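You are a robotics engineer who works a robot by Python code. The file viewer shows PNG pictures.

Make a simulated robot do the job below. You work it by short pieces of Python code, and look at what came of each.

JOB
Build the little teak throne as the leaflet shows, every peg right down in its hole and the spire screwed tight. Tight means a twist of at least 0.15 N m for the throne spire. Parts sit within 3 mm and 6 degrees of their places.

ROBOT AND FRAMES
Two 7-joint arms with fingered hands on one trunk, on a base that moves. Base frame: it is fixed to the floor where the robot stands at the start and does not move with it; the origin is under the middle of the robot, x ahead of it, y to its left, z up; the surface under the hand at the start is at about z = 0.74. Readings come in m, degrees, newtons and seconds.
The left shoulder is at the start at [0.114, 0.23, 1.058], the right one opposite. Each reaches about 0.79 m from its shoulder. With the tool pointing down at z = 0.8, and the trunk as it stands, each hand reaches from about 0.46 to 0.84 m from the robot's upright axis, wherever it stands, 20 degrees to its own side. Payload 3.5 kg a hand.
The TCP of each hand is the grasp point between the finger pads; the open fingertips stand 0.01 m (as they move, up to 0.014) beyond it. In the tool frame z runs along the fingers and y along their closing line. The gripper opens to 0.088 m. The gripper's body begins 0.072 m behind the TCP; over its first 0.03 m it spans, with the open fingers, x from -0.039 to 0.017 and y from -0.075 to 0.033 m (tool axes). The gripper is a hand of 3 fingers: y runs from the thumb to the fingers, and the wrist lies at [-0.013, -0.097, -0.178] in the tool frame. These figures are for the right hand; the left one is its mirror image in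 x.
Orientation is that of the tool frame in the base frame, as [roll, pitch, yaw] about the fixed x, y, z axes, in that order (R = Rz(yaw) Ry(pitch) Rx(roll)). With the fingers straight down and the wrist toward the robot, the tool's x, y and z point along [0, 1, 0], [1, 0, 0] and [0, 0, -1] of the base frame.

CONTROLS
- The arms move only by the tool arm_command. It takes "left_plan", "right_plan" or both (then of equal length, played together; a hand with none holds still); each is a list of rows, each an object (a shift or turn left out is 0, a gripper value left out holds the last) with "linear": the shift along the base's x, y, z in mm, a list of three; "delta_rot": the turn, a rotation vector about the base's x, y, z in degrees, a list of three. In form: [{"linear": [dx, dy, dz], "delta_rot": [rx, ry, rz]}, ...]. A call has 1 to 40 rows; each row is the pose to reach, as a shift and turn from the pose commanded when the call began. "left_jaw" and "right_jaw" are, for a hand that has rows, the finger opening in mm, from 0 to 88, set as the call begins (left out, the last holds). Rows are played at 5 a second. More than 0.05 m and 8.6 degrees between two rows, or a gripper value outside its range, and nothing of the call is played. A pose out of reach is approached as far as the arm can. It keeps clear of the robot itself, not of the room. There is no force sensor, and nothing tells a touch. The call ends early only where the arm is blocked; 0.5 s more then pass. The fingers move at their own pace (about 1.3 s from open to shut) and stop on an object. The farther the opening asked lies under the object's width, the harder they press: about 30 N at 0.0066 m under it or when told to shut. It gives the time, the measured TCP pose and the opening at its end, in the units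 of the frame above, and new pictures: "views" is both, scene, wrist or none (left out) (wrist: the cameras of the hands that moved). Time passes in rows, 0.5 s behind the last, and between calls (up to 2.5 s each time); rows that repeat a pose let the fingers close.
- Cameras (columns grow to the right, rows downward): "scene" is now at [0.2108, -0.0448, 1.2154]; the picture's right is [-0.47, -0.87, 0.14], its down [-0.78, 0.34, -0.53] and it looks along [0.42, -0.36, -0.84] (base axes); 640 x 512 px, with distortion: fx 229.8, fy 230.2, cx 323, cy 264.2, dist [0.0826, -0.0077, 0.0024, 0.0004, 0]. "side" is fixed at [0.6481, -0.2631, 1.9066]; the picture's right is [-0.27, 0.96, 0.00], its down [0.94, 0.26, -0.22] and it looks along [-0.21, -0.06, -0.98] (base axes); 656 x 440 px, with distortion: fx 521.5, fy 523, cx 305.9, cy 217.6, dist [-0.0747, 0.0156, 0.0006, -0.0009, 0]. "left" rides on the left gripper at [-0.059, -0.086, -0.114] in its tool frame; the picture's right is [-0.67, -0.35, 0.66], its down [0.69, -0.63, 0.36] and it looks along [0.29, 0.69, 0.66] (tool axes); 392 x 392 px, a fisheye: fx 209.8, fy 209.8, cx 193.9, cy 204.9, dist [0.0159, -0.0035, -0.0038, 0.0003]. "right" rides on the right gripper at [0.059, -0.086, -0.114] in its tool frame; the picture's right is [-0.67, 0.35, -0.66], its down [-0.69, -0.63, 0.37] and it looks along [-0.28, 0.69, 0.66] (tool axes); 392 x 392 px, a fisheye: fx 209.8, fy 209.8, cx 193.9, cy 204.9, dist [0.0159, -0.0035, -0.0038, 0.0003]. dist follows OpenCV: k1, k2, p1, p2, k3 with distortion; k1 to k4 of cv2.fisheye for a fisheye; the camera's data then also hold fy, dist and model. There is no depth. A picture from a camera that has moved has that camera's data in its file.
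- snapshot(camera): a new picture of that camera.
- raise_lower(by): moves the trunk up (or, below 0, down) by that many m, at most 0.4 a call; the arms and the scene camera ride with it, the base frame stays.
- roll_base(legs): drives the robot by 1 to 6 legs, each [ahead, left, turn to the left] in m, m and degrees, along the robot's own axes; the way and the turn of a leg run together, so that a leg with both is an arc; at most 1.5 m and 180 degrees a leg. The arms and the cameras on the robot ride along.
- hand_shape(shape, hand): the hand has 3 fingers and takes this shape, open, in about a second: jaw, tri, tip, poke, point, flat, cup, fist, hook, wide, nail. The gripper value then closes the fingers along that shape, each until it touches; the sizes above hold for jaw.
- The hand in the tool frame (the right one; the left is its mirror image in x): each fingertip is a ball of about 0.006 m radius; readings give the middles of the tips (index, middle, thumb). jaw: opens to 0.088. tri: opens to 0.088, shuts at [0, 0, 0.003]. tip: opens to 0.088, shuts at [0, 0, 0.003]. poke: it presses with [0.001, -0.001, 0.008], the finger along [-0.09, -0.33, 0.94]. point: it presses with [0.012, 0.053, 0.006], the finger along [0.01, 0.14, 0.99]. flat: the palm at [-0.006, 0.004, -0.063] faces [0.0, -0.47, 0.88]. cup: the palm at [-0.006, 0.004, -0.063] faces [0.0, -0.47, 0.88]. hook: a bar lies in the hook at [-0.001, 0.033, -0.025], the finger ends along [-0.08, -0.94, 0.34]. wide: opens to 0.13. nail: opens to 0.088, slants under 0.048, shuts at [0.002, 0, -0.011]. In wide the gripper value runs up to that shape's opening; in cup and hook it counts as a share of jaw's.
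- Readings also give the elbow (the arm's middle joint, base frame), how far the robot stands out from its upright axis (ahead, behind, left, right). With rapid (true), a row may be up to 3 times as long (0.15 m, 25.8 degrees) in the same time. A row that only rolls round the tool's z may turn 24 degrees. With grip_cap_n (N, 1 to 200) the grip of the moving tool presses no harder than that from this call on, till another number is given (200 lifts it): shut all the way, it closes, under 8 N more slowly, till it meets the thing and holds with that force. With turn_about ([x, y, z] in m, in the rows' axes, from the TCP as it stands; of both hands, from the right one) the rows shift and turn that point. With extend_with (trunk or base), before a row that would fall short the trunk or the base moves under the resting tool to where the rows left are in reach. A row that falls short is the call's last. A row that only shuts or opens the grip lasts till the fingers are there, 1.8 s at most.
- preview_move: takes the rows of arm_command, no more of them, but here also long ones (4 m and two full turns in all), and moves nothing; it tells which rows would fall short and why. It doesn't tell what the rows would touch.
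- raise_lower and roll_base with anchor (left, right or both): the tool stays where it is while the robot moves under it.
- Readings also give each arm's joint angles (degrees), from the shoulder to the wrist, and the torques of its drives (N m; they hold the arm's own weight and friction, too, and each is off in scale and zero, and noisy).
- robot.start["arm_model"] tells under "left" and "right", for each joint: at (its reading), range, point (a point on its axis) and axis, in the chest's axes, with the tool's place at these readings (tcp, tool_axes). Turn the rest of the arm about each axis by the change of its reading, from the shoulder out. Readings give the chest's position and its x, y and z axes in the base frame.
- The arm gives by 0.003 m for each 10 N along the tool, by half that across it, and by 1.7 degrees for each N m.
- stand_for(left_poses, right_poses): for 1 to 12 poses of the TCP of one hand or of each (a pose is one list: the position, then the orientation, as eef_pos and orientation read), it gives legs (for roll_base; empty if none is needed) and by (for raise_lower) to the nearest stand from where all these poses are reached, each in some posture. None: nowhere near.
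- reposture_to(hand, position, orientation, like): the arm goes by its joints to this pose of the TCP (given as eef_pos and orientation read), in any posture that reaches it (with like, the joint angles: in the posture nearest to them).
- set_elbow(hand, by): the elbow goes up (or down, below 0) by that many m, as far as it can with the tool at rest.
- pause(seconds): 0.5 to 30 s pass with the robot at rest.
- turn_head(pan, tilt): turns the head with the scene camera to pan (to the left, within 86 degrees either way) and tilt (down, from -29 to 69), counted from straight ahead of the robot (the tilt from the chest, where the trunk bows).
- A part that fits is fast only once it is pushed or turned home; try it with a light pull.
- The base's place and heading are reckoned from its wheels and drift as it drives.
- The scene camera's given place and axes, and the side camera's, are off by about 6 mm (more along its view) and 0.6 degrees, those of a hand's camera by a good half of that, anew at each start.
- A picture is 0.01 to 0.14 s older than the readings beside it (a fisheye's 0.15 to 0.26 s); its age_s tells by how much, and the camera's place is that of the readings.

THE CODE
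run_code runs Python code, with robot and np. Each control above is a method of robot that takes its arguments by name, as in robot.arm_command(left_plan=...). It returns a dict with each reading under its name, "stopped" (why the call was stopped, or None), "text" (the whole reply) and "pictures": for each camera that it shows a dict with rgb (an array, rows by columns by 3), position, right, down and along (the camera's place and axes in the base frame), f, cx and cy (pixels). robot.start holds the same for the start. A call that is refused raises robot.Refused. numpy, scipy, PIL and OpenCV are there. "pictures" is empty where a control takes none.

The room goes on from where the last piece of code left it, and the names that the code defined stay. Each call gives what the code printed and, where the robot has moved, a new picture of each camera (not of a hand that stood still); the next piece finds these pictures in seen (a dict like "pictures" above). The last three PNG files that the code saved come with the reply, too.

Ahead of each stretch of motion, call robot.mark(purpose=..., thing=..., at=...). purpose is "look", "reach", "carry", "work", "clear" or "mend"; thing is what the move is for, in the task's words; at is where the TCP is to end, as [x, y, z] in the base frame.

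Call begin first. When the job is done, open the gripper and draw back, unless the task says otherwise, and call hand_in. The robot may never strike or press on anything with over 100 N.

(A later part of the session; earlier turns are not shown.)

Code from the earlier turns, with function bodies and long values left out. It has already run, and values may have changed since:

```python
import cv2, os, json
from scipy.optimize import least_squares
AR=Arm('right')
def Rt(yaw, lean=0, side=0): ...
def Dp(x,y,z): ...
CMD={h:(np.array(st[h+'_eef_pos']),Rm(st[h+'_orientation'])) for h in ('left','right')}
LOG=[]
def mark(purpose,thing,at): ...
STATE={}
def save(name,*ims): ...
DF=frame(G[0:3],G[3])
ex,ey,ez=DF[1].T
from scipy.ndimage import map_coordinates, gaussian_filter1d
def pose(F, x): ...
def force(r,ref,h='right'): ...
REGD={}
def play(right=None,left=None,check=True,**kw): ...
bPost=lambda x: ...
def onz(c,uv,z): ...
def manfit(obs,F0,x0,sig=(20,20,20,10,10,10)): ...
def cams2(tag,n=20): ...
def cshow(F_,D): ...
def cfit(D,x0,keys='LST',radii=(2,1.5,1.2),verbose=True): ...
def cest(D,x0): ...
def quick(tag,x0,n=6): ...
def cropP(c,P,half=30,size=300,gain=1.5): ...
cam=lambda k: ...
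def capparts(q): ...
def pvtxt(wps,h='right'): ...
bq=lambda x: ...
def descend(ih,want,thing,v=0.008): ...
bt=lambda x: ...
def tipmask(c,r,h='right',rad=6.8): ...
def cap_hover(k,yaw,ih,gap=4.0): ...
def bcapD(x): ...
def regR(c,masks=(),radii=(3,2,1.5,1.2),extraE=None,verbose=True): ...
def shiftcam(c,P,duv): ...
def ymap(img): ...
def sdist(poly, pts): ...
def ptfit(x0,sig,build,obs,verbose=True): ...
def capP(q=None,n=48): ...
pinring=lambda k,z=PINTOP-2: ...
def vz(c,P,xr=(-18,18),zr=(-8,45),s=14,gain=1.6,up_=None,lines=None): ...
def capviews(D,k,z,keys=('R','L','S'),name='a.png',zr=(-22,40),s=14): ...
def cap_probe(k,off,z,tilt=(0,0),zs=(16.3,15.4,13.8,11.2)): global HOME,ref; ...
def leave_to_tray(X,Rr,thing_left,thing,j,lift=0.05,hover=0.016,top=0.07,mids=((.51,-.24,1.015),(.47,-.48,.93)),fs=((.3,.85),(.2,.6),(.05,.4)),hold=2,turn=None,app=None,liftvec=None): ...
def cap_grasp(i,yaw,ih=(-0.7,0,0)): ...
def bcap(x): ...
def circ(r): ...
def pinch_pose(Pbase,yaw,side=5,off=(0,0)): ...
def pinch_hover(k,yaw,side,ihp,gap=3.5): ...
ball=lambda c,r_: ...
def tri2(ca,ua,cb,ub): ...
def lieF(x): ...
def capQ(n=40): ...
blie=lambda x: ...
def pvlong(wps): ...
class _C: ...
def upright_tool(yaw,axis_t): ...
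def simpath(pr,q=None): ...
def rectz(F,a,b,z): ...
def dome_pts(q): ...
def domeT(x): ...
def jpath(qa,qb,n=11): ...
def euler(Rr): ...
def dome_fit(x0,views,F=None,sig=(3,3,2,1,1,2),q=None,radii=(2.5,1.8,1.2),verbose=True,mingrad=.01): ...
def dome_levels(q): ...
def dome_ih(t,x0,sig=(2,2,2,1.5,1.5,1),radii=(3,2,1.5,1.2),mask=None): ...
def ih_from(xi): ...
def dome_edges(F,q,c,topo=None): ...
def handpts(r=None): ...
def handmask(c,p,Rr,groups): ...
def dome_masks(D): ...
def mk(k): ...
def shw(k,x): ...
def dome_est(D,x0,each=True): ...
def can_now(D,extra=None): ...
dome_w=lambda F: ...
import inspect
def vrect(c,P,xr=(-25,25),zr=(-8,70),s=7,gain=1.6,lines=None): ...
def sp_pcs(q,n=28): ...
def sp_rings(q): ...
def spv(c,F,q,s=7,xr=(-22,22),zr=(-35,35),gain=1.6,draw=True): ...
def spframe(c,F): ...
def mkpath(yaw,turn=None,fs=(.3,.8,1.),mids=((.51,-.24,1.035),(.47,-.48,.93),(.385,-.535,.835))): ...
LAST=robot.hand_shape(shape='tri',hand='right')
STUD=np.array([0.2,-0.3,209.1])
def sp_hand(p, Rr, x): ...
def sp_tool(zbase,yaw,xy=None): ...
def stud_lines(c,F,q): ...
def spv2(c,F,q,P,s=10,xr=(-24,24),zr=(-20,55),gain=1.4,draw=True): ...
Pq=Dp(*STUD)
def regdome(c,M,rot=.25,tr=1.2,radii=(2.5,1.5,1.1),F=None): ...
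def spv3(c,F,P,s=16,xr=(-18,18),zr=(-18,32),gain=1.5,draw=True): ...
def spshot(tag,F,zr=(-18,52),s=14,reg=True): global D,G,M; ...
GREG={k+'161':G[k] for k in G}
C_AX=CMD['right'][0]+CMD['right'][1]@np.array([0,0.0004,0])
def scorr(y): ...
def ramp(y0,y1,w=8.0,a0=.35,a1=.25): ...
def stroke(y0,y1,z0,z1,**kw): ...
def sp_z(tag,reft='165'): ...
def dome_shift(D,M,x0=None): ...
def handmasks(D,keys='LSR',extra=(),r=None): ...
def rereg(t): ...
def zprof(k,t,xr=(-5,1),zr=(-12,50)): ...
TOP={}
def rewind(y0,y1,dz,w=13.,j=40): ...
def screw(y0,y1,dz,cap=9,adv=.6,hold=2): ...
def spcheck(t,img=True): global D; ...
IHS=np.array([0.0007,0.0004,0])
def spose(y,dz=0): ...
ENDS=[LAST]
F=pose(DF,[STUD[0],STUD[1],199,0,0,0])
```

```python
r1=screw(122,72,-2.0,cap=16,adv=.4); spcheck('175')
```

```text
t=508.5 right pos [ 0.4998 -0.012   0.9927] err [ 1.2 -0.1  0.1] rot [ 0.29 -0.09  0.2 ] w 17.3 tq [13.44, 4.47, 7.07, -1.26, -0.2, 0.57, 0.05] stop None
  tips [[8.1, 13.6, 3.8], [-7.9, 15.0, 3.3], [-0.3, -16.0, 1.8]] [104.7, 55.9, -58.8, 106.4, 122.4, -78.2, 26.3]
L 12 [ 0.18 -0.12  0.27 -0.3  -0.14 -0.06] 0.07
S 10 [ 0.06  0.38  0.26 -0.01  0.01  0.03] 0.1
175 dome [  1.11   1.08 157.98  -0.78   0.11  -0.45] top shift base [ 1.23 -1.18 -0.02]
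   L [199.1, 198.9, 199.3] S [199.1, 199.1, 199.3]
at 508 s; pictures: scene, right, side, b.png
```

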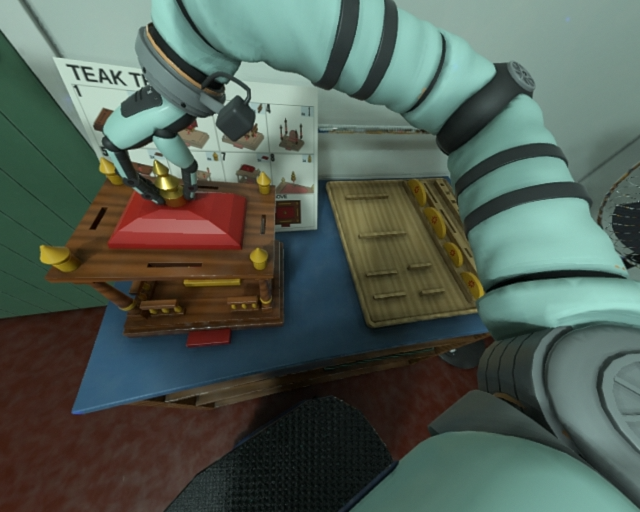

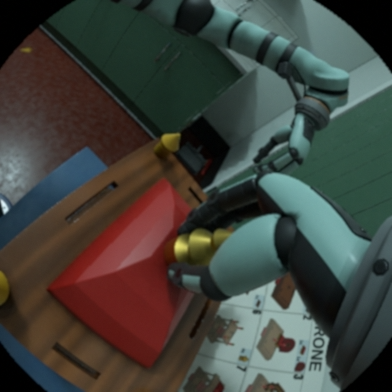

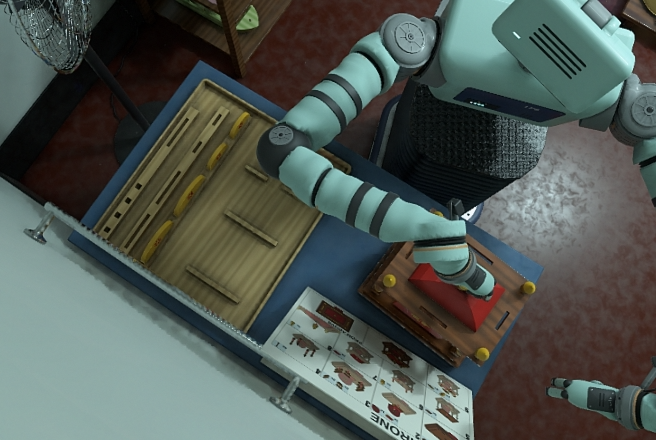

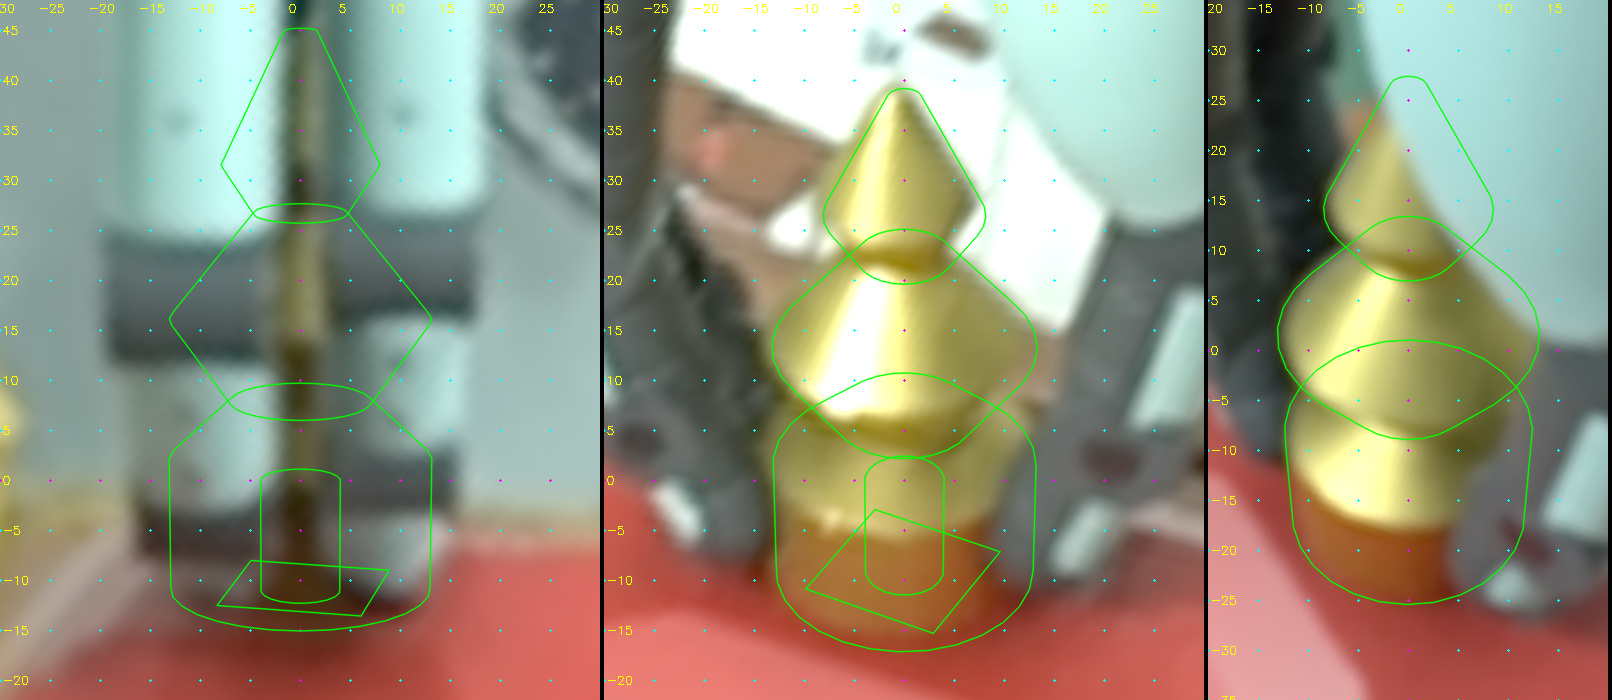

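```python
r=screw(72,10,-2.15,cap=16,adv=.5,hold=0); spcheck('176')
```

```text
t=511.6 right pos [ 0.4968 -0.0107  0.9926] err [-1.2  0.2  0.2] rot [0.08 0.12 0.1 ] w 16.7 tq [14.12, 4.0, 7.2, -3.15, -0.91, -0.12, 0.04] stop None
  tips [[7.7, 14.0, 3.3], [-8.0, 14.5, 4.4], [0.5, -16.5, 2.6]] [128.1, 52.6, -81.7, 116.0, 107.4, -93.8, 113.2]
L 14 [ 0.36 -0.55  0.74 -0.21 -0.13 -0.08] 0.06
S 9 [-0.02 -0.07  0.41  0.02  0.02  0.07] 0.1
176 dome [  1.39  -0.19 158.48  -0.47   0.15   0.28] top shift base [-0.28 -0.87  0.48]
   L [204.9, 198.8, 199.1] S [200.1, 201.2, 201.5]
at 512 s; pictures: scene, right, side, b.png
```

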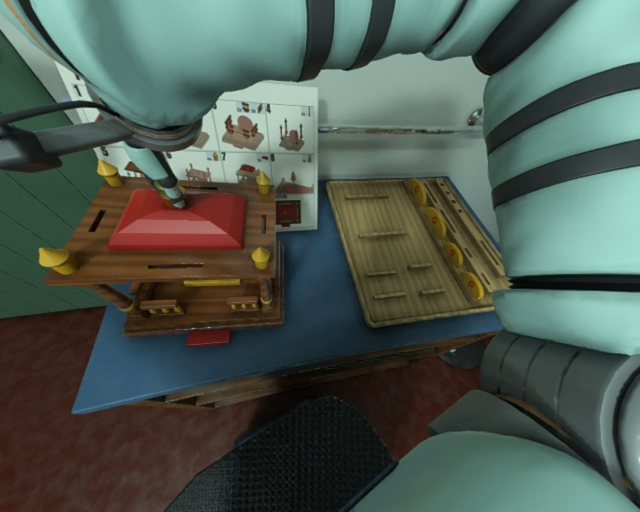

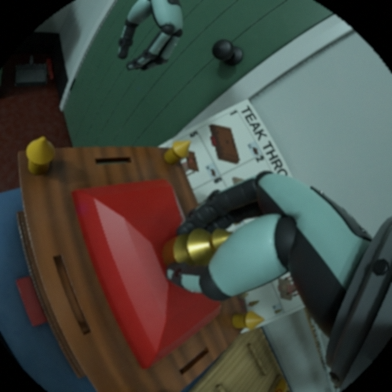

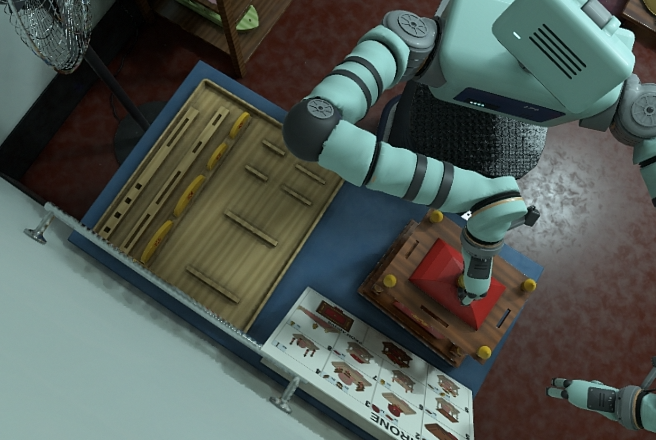

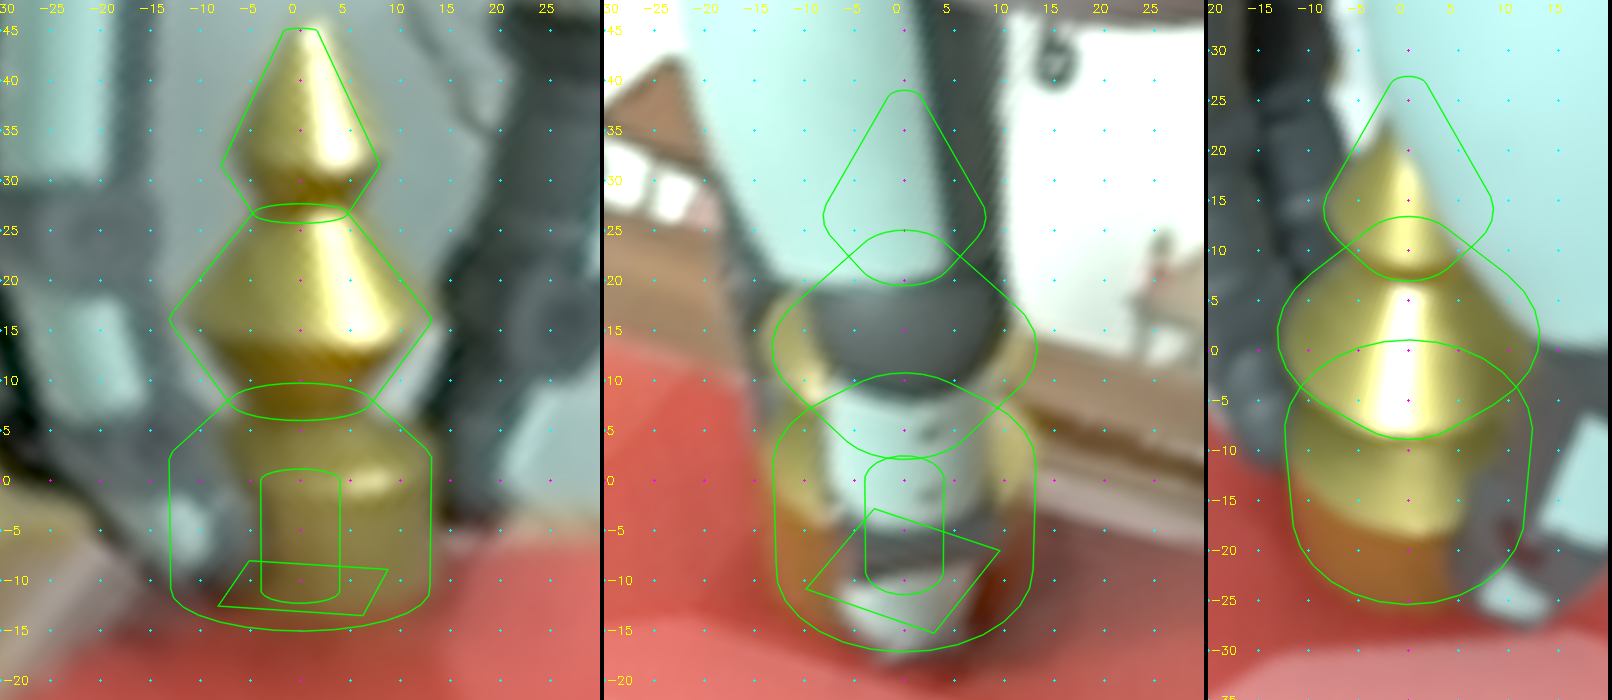

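```python
def ecc_shift(A,B,uv,h=7,g=(0,0)):
    x0,y0=int(round(uv[0]))-h,int(round(uv[1]))-h
    f=lambda im:cv2.GaussianBlur(np.sqrt(np.asarray(im,np.float32)[...,1]+2),(0,0),.7)
    W=np.array([[1,0,x0+g[0]],[0,1,y0+g[1]]],np.float32)
    try: cc,W=cv2.findTransformECC(f(A)[y0:y0+2*h+1,x0:x0+2*h+1].copy(),f(B),W,cv2.MOTION_TRANSLATION,(3,80,1e-6),None,1)
    except Exception: return None,0
    return W[:,2]-[x0,y0],cc
def can_motion(t,ref='159',verbose=False):
    A=[];b=[]; 
    for k,h in (('T',5),('S',8),('L',9)):
        c0=REGD[k+ref][1]; c1=REGD[k+t][1]
        for x_,y_ in ((75,105),(75,-105),(-75,105),(-75,-105)):
            P=Dp(x_,y_,180); uv=c0.proj(P)[0]; H_,W_=c0.img.shape[:2]
            if not(h+3<uv[0]<W_-h-4 and h+3<uv[1]<H_-h-4): continue
            g=c1.proj(P)[0]-uv; s,cc=ecc_shift(c0.img,c1.img,uv,h,g)
            if s is None or cc<.93 or np.abs(s-g).max()>5: continue
            J=np.array([(c1.proj(P+d*1e-3)[0]-c1.proj(P)[0]) for d in (ex,ey,(-y_*ex+x_*ey)*np.pi/180,np.array([0,0,1.]))]).T
            wgt={'T':1,'S':.6,'L':.4}[k]; A.append(J*wgt); b.append((s-g)*wgt)
            if verbose: print(k,x_,y_,(s-g).round(2),round(cc,3))
    A=np.vstack(A); b=np.concatenate(b); x=least_squares(lambda x:(A@x-b)/.1,np.zeros(4),loss='cauchy').x
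    return x.round(2),len(b)//2,np.round(np.median(abs(A@x-b)),2)
for t in range(161,177):
    r_=STATE[str(t)][0]; print(t,round(r_['right_orientation'][2]-90),'dx,dy,dyaw,dz',*can_motion(str(t)))
```

```text
161 -242 dx,dy,dyaw,dz [-0.11  0.15 -0.01 -0.33] 9 0.04
162 -242 dx,dy,dyaw,dz [-0.11  0.16 -0.01 -0.28] 9 0.02
163 -242 dx,dy,dyaw,dz [-0.12  0.16 -0.02 -0.27] 9 0.03
164 -242 dx,dy,dyaw,dz [-0.98 -0.4   0.21  0.35] 9 0.08
165 -242 dx,dy,dyaw,dz [-0.17  0.06  0.04 -0.27] 9 0.04
166 40 dx,dy,dyaw,dz [ 2.02 -1.57 -0.75  0.42] 7 0.06
167 -45 dx,dy,dyaw,dz [-2.17 -1.07 -0.56  0.41] 8 0.06
168 -238 dx,dy,dyaw,dz [-0.07 -0.14 -0.09 -0.38] 8 0.07
169 -52 dx,dy,dyaw,dz [-1.62 -0.59 -0.39  0.7 ] 8 0.12
170 -52 dx,dy,dyaw,dz [-0.59  2.05 -0.29  0.48] 8 0.1
171 -52 dx,dy,dyaw,dz [ 0.23  2.02 -0.19  0.2 ] 8 0.04
172 -52 dx,dy,dyaw,dz [-0.08  0.87 -0.15  0.05] 8 0.06
173 -52 dx,dy,dyaw,dz [-0.67 -1.   -0.41  0.2 ] 8 0.07
174 -238 dx,dy,dyaw,dz [-0.1   0.13 -0.16 -0.53] 8 0.05
175 72 dx,dy,dyaw,dz [ 1.06 -0.27 -0.53 -0.07] 7 0.04
176 10 dx,dy,dyaw,dz [-1.47 -0.73  0.5   0.74] 9 0.09
at 512 s; pictures: none, as the robot has not moved
```

```python
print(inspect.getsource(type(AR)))
print(len(LOG), LOG[5][0].keys())
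```

```text
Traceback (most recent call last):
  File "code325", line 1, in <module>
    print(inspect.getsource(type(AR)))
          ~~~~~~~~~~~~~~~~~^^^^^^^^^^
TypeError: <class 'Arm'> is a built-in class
at 512 s; pictures: none, as the robot has not moved
```

```python
ref=LAST
pr=[spose(10,-3.0)]*2+[spose(y,-3.2) for y in (7,2,-4)]; mark('work','spire',pr[-1][0])
r=play(right=pr,rj=0,grip_cap_n=28); print('  tips',(np.array(r['right_fingertips'])*1000).round(1).tolist(),r['right_joint angles'],force(r,ref))
spcheck('177'); print(can_motion('177'))
```

```text
t=513.5 right pos [ 0.4987 -0.0109  0.9915] err [ 0.5 -0.1  0. ] rot [-0.11 -0.19  0.1 ] w 15.3 tq [12.76, 3.3, 5.63, -2.93, -0.49, -0.09, 0.0] stop None
  tips [[7.3, 13.8, 2.8], [-6.7, 14.5, 2.7], [0.7, -15.6, 2.0]] [134.4, 48.5, -88.1, 113.9, 112.4, -99.5, 129.9] [ 1.1   0.18 -3.67 -0.2   0.21 -0.13]
L 14 [-0.3  -0.11  0.72 -0.25 -0.19 -0.08] 0.06
S 9 [-0.39  0.54  0.54 -0.01  0.   -0.  ] 0.13
177 dome [  1.23   0.01 158.26   0.22  -0.28  -0.22] top shift base [-0.4  -0.27  0.26]
   L [204.9, 198.8, 198.9] S [199.0, 199.4, 199.4]
(array([-0.75, -0.28, -0.08, -0.04]), 9, np.float64(0.07))
at 514 s; pictures: scene, right, side, b.png
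```

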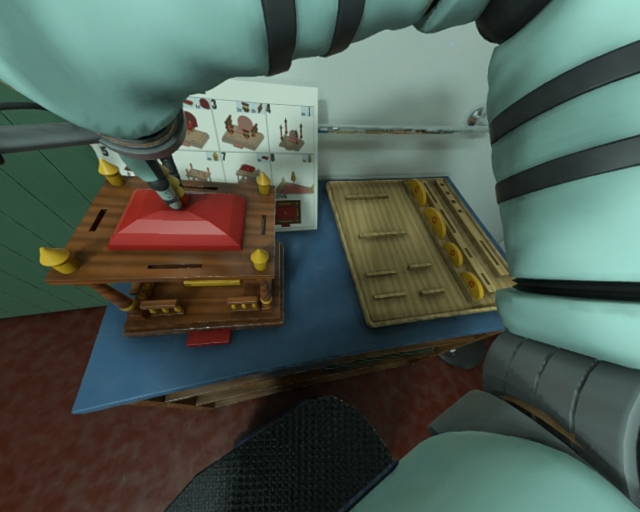

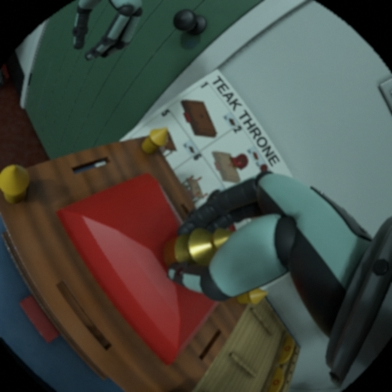

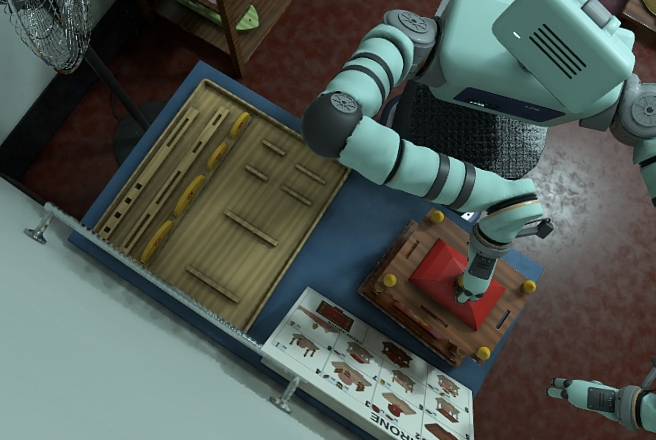

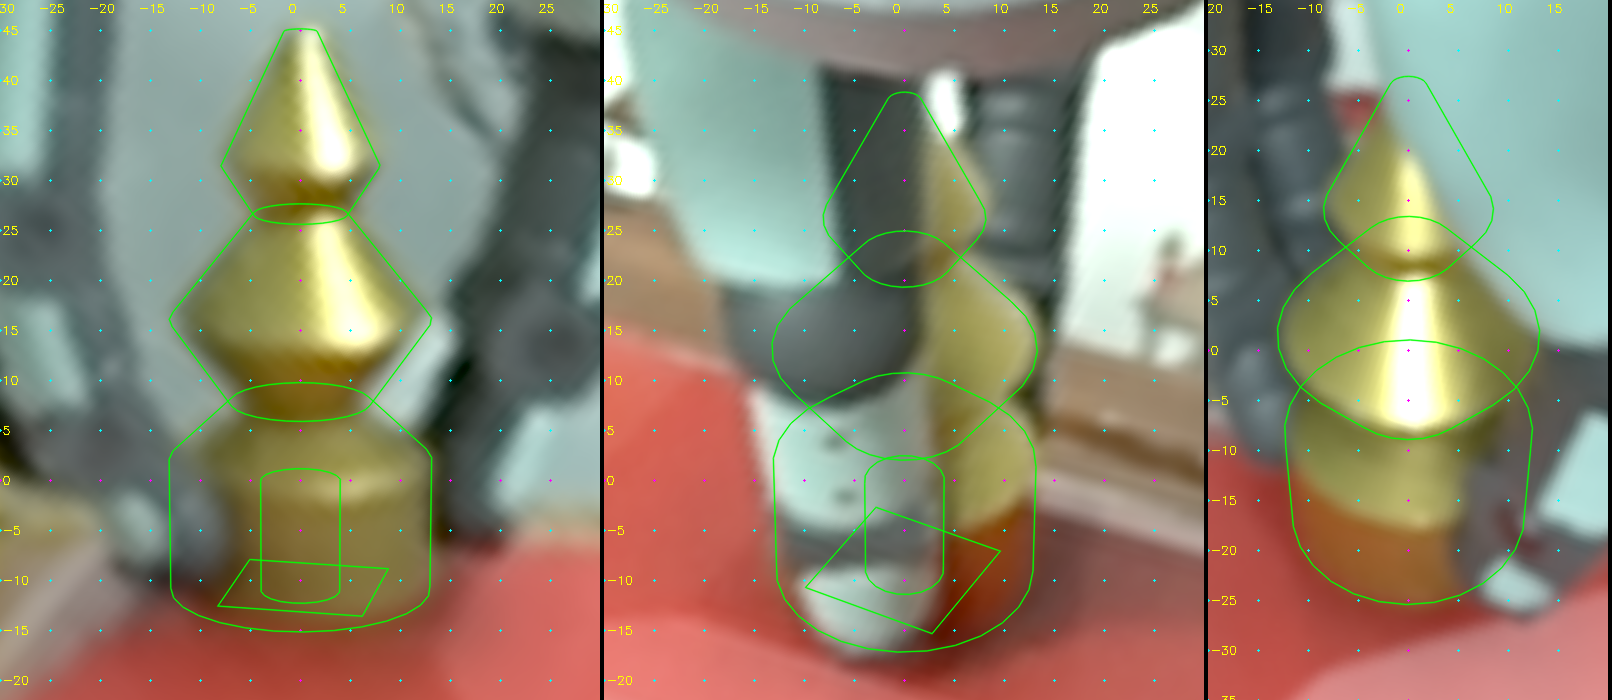

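```python
r=screw(-4,-52,-3.0,cap=22,adv=.6,hold=0); ENDS.append(r); print('F vs prev',force(r,ENDS[-2]),force(r,ENDS[-3])); spcheck('178'); print(can_motion('178'))
```

```text
t=516.3 right pos [ 0.4992 -0.0113  0.9913] err [ 0.3 -1.  -0.2] rot [-0.08 -0.06  0.1 ] w 16.1 tq [12.14, 6.32, 3.9, -3.94, -0.43, -0.28, 0.01] stop None
  tips [[6.8, 14.3, 3.9], [-7.6, 15.3, 3.3], [0.7, -15.6, 2.0]] [151.2, 31.4, -109.3, 95.8, 144.1, -109.8, 167.9]
F vs prev [ 0.   -1.45  0.11  0.4  -0.06  0.22] [-0.29 -2.42  3.23  0.37 -0.03  0.22]
L 13 [ 0.33 -0.49  0.97 -0.21 -0.13 -0.09] 0.05
S 10 [-0.57  0.3   0.13  0.01 -0.03 -0.  ] 0.15
178 dome [  1.13  -0.21 157.73  -0.45   0.12  -0.13] top shift base [-0.21 -0.59 -0.28]
   L [199.4, 198.8, 199.0] S [199.0, 198.9, 199.1]
(array([-0.24, -0.18, -0.19,  0.08]), 8, np.float64(0.04))
at 516 s; pictures: scene, right, side, b.png
```

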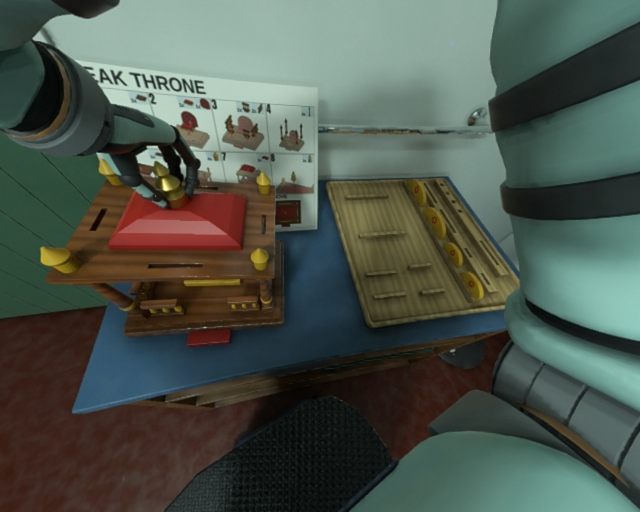

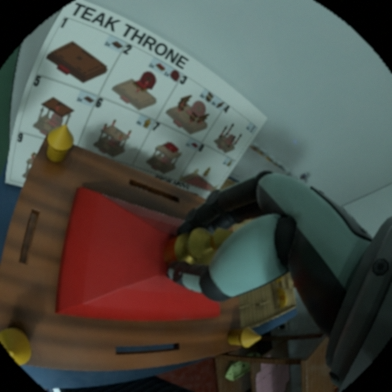

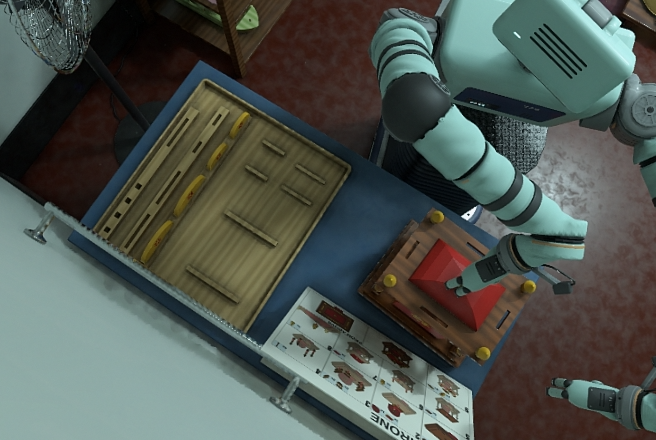

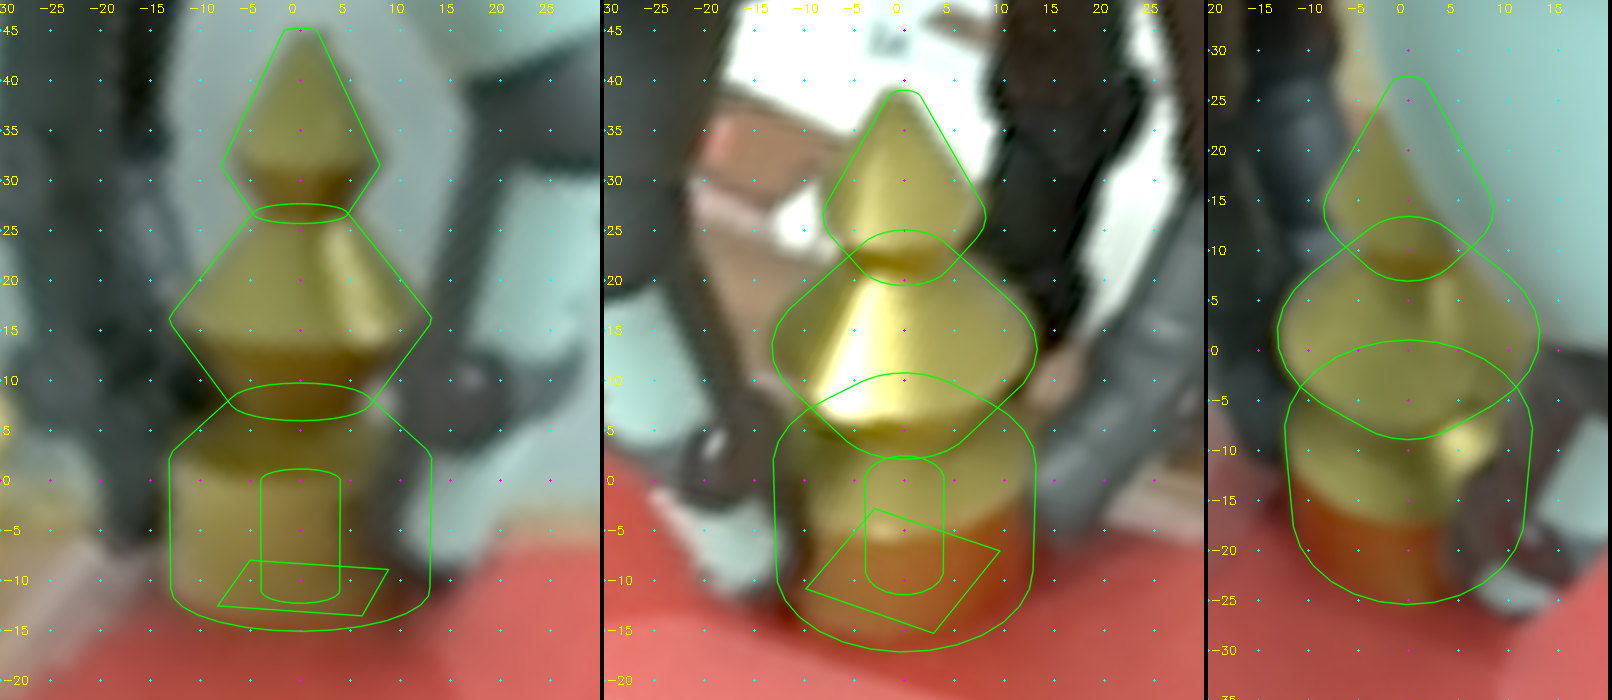

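```python
rewind(-52,122,-3.0); r=screw(122,-52,-3.0,cap=12); ENDS.append(r); print('F vs prev',force(r,ENDS[-2]),force(r,ENDS[-4])); spcheck('179'); print(can_motion('179'))
```

```text
t=521.4 right pos [ 0.4992 -0.0126  0.992 ] err [-0.4  0.5  0.3] rot [-0.12 -0.19  0.2 ] w 38.9 tq [14.38, 4.21, 5.67, 0.03, 0.13, 0.44, 0.04] stop None
t=527.7 right pos [ 0.4986 -0.0114  0.992 ] err [-0.3 -1.1  0.9] rot [-0.12  0.16 -0.  ] w 17.9 tq [12.78, 5.54, 4.06, -4.02, -0.51, -0.28, 0.05] stop None
  tips [[7.2, 14.0, 4.1], [-8.0, 12.8, 3.2], [-0.4, -18.3, 2.4]] [151.4, 31.5, -108.8, 95.6, 144.8, -110.7, 168.2]
F vs prev [-0.17  1.66  0.12 -0.27 -0.12 -0.09] [-0.45 -0.77  3.34  0.1  -0.15  0.13]
L 13 [ 0.24 -1.05  1.46 -0.08 -0.11 -0.03] 0.09
S 11 [-0.36 -0.16  0.57  0.03 -0.    0.02] 0.1
179 dome [ -0.54  -1.42 158.36  -0.53  -0.02  -0.91] top shift base [-0.56  1.49  0.36]
   L [199.0, 198.8, 198.8] S [198.8, 198.8, 198.8]
(array([-1.35,  1.54, -1.08,  0.23]), 8, np.float64(0.06))
at 528 s; pictures: scene, side, b.png
```

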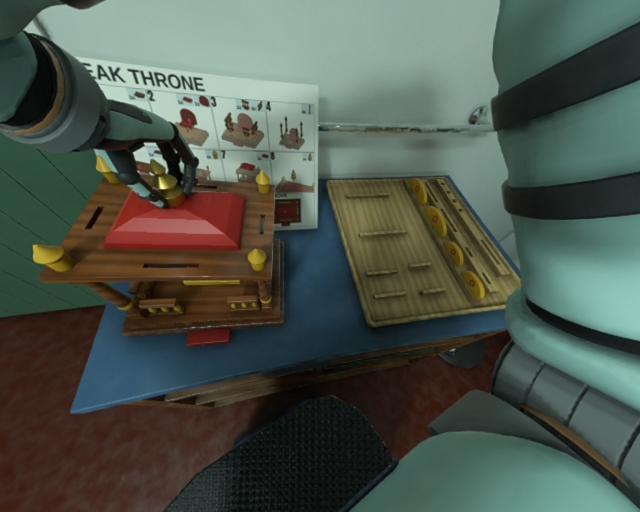

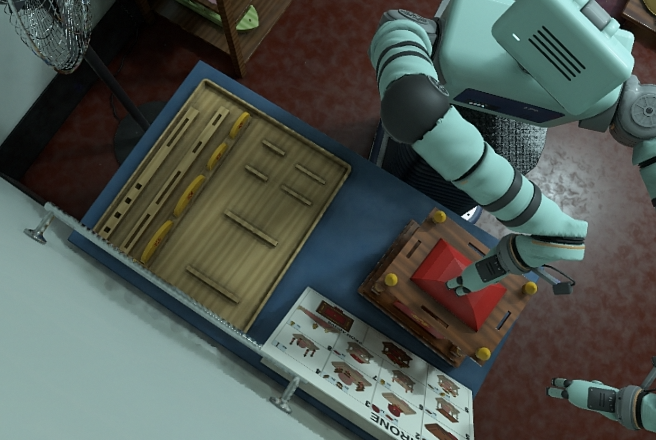

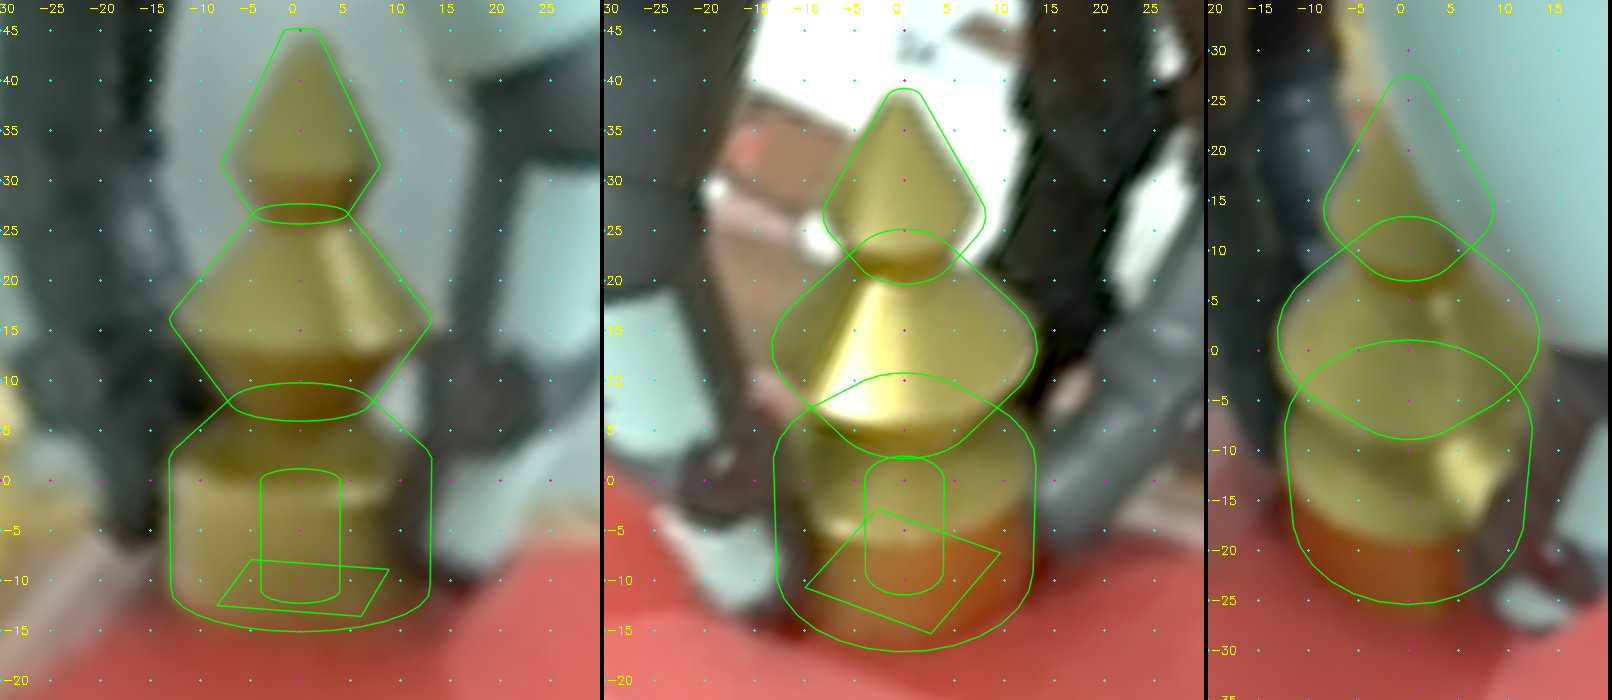

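```python
def zprof(k,t,zc=199.):
    c=GREG[k+t]; d=Pq-c.p; d[2]=0; d/=np.linalg.norm(d); rt_=np.cross(d,[0,0,1.]); out=[]
    for (r_,z_) in ((13.1,13.6),(12.9,28.0),(7.7,43.3)):
        zs=np.arange(-4,4,.05); pf=[]
        for a in np.radians(np.arange(-35,36,5)):
            X=Dp(STUD[0],STUD[1],zc+z_)+(-d*np.cos(a)+rt_*np.sin(a))*r_/1000+np.outer(zs,[0,0,1e-3]); uv=c.proj(X)
            pf.append(np.stack([map_coordinates(np.sqrt(c.img[...,j]+2),[uv[:,1],uv[:,0]],order=3) for j in range(3)],-1))
        g=np.linalg.norm(gaussian_filter1d(np.array(pf),10,axis=1,order=1),axis=2); pk=zs[g[:,16:-16].argmax(1)+16]; out.append(round(zc+float(np.median(pk)),2))
    return out
for t,zc in (('167',202),('169',202),('170',201),('171',200),('172',200),('173',199),('178',199),('179',199)):
    a=zprof('L',t,zc)+zprof('S',t,zc); print(t,a,round(np.mean(a),2))
```

```text
167 [203.15, 201.75, 202.45, 202.55, 202.45, 202.75] 202.52
169 [202.3, 201.2, 201.95, 201.8, 201.45, 202.1] 201.8
170 [201.7, 200.6, 201.2, 201.0, 201.2, 201.35] 201.18
171 [201.1, 199.8, 200.4, 200.6, 200.4, 197.8] 200.02
172 [200.4, 199.2, 199.9, 199.55, 199.65, 199.65] 199.72
173 [199.95, 198.85, 199.65, 199.3, 199.4, 199.25] 199.4
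178 [199.35, 198.15, 198.8, 198.6, 198.7, 199.15] 198.79
179 [198.9, 197.65, 198.35, 197.9, 197.95, 198.4] 198.19
at 528 s; pictures: none, as the robot has not moved
```

```python
r0=rewind(-52,28,-4.0); spcheck('180',img=False); print('open',can_motion('180'))
pr=[CMD['right']]*2+[spose(y,-4.1) for y in (25,20,14,8)]; mark('work','spire',pr[-1][0])
r=play(right=pr,rj=0,grip_cap_n=26); print('  tips',(np.array(r['right_fingertips'])*1000).round(1).tolist(),r['right_joint angles'],force(r,STATE['176'][0]),force(r,STATE['177'][0]))
spcheck('181'); print(can_motion('181'))
```

```text
t=531.8 right pos [ 0.4983 -0.011   0.9898] err [ 0.5 -0.1 -0.9] rot [-0.   0.  -0.1] w 38.9 tq [11.81, 2.75, 5.74, -2.22, -0.4, 0.1, 0.06] stop None
L 13 [-0.1  -0.6   0.77 -0.22 -0.19 -0.05] 0.08
S 10 [-0.02  0.24  0.08  0.01  0.02  0.05] 0.11
180 dome [  0.66  -0.1  157.97  -0.17   0.03  -0.17] top shift base [-0.09 -0.05 -0.03]
   L [197.05, 197.15, 197.65] S [197.9, 198.05, 197.6]
open (array([ 0.18,  0.63,  0.01, -0.52]), 7, np.float64(0.05))
t=534.7 right pos [ 0.4982 -0.0105  0.9899] err [ 0.2  0.4 -0.7] rot [ 0.11 -0.09 -0.  ] w 14.5 tq [11.88, 3.57, 5.75, -2.64, -0.43, -0.02, -0.04] stop None
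  tips [[7.4, 12.2, 3.3], [-7.6, 13.9, 3.0], [-0.7, -16.3, 1.5]] [129.6, 52.1, -83.2, 116.2, 107.5, -94.2, 116.1] [ 0.68 -0.78 -4.32  0.09  0.19  0.12] [-0.37 -1.16 -0.62  0.26 -0.04  0.19]
L 14 [-0.34 -0.69  0.64 -0.22 -0.22 -0.03] 0.08
S 9 [-0.05  0.54  0.23 -0.02  0.01  0.05] 0.11
181 dome [  2.09  -0.63 158.11  -0.01   0.14  -0.29] top shift base [-1.29 -1.2   0.11]
   L [196.8, 197.35, 197.95] S [197.7, 197.95, 198.35]
(array([-0.65, -1.03, -0.3 ,  0.29]), 7, np.float64(0.05))
at 535 s; pictures: scene, right, side, b.png
```

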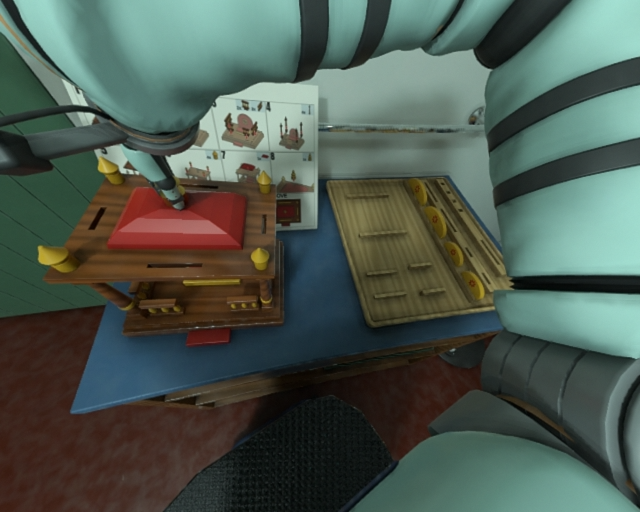

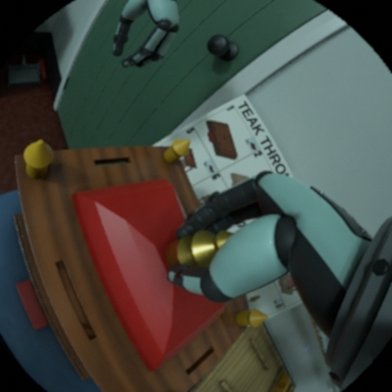

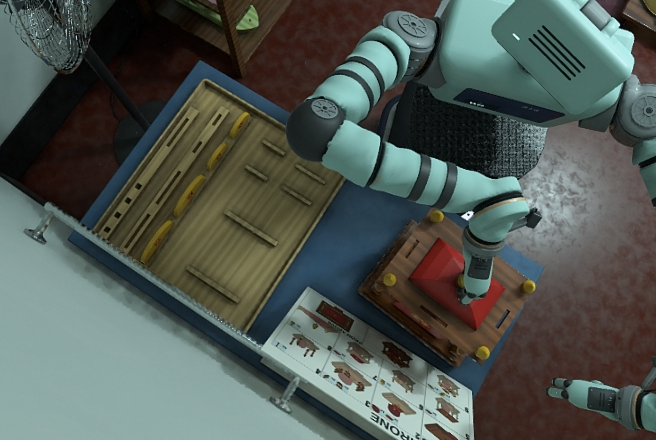

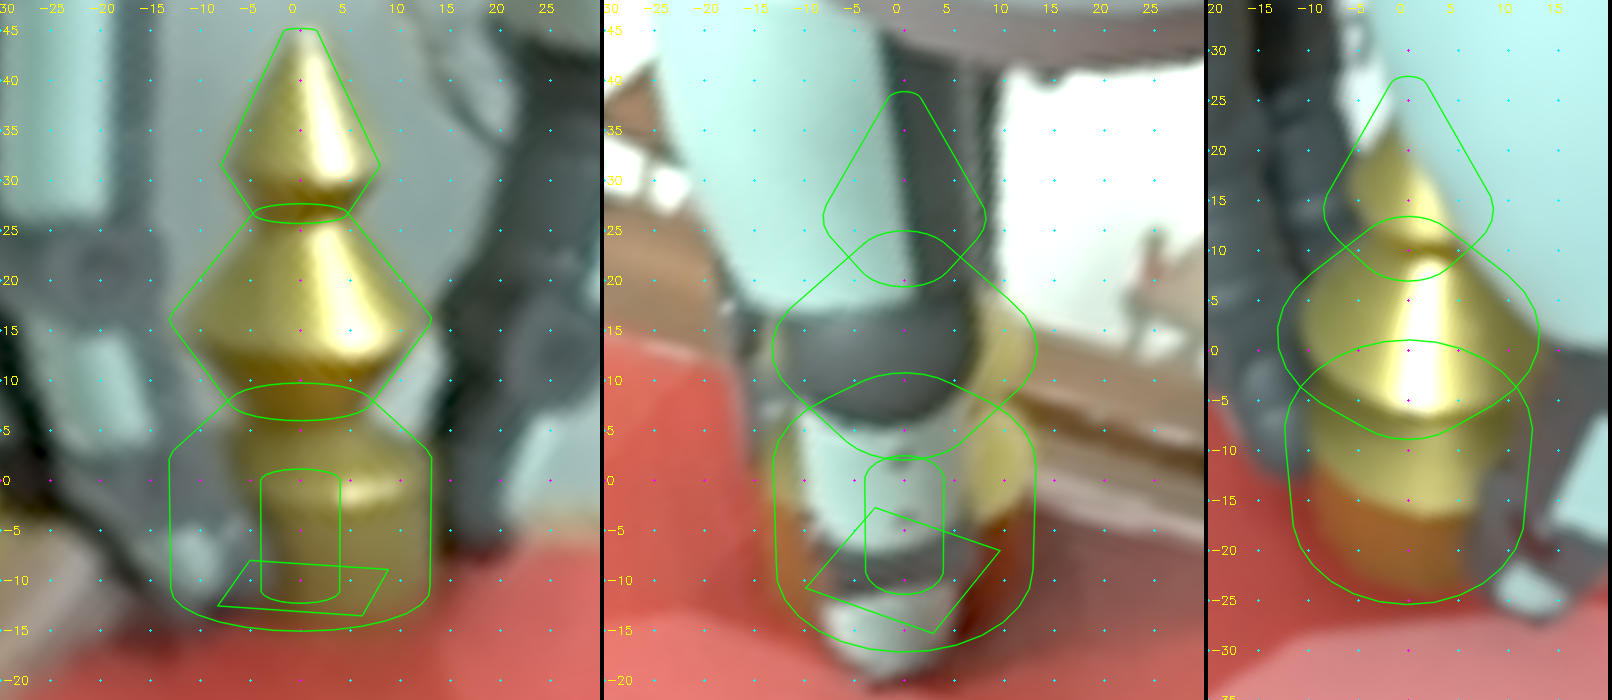

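```python
IHS=np.array([0.0012,0.0004,0]); ref=LAST
pr=[spose(y,-4.1) for y in (5,0,-7,-15,-22)]; mark('work','spire',pr[-1][0])
r=play(right=pr); print('  tips',(np.array(r['right_fingertips'])*1000).round(1).tolist(),r['right_joint angles'])
spcheck('182'); print(can_motion('182'))
```

```text
t=536.2 right pos [ 0.4976 -0.0101  0.9902] err [-0.7  1.  -0.4] rot [ 0.   0.  -0.3] w 13.3 tq [13.52, 4.72, 5.49, -3.95, -0.75, -0.46, 0.05] stop None
  tips [[6.9, 11.3, 2.9], [-3.4, 14.1, 4.1], [0.3, -17.2, 3.5]] [142.5, 42.6, -96.6, 108.8, 122.9, -104.1, 147.4]
L 14 [ 0.19  0.58  0.43 -0.21 -0.19 -0.08] 0.09
S 11 [ 0.17  0.5   0.61 -0.03  0.05  0.02] 0.07
182 dome [  2.29  -1.95 158.44   0.13   0.17  -1.01] top shift base [-2.69 -0.84  0.44]
   L [198.65, 197.25, 197.85] S [198.25, 198.75, 198.65]
(array([-2.46, -1.49, -1.21,  0.64]), 8, np.float64(0.11))
at 536 s; pictures: scene, right, side, b.png
```

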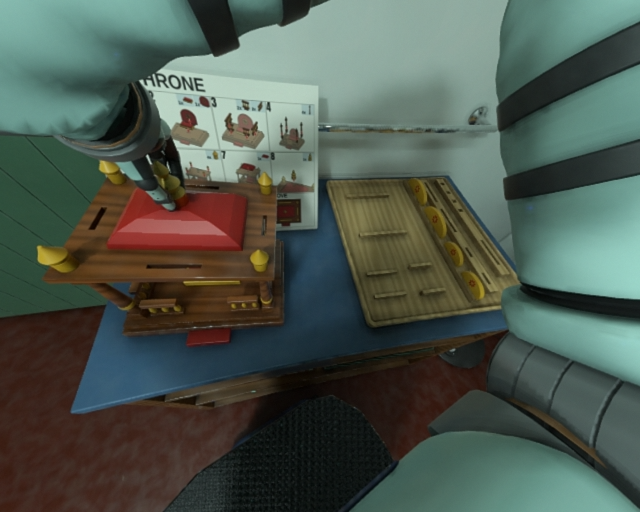

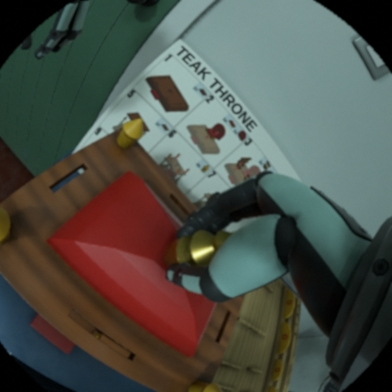

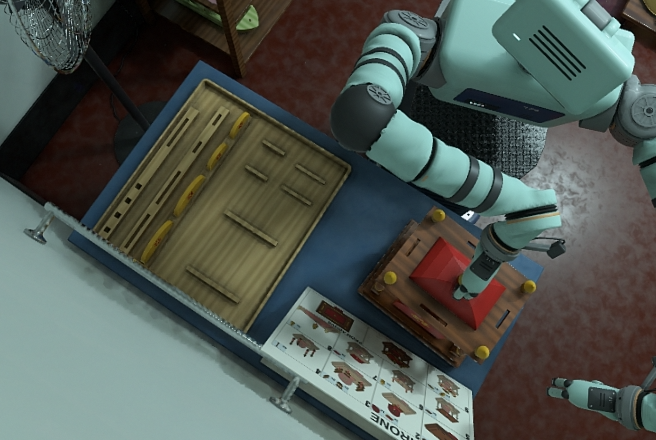

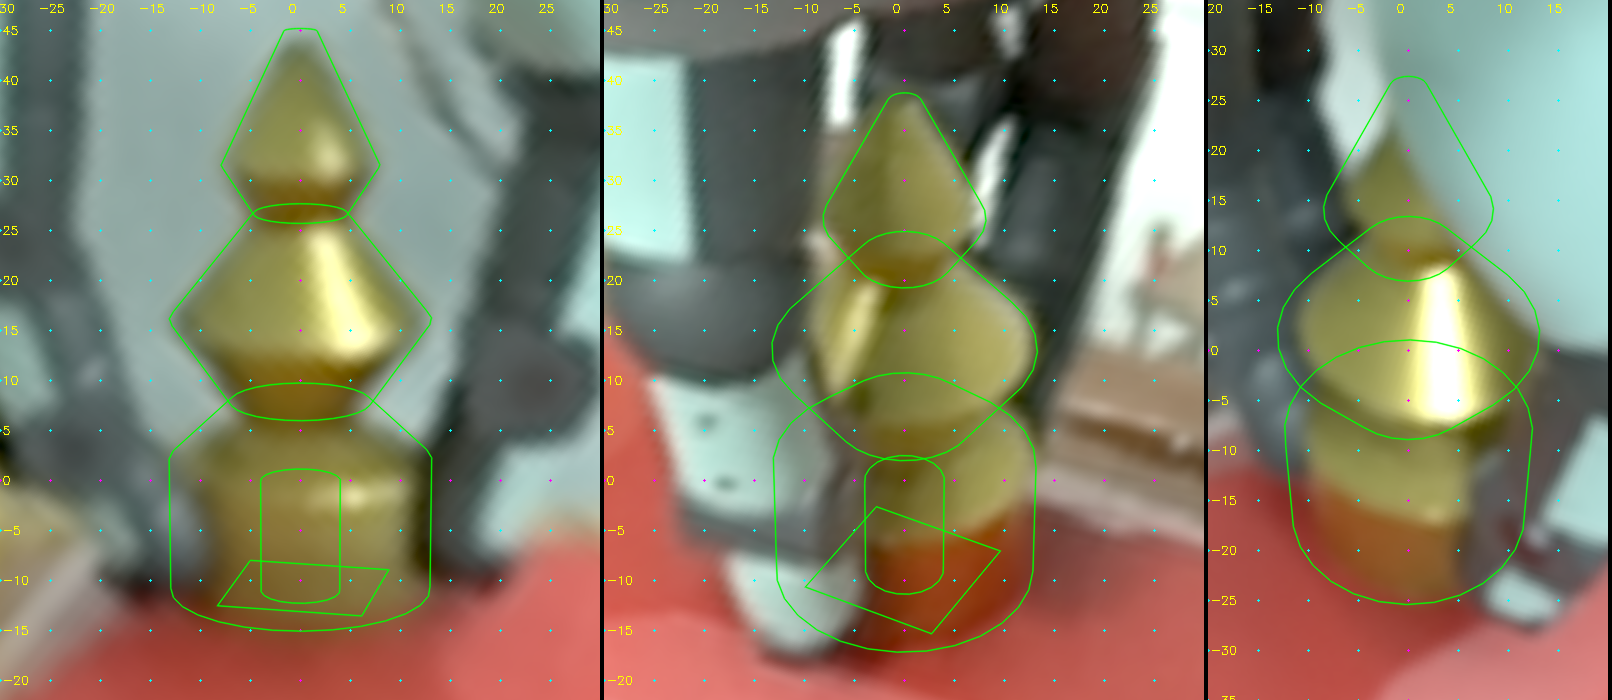

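```python
rs=[robot.snapshot(camera='side') for i in range(4)]
print(rs[0].keys()); 
for r_ in rs: print(r_.get('time'),r_.get('right_joint torques'),r_.get('right_fingertips'))
print([m for m in dir(AR) if not m.startswith('_')])
```

```text
dict_keys(['stopped', 'text', 'taken', 'pictures'])
None None None
None None None
None None None
None None None
['R0', 'at', 'ax', 'fk', 'h', 'ik', 'jac', 'pt', 'rg', 'tcp']
at 536 s; pictures: none, as the robot has not moved
```

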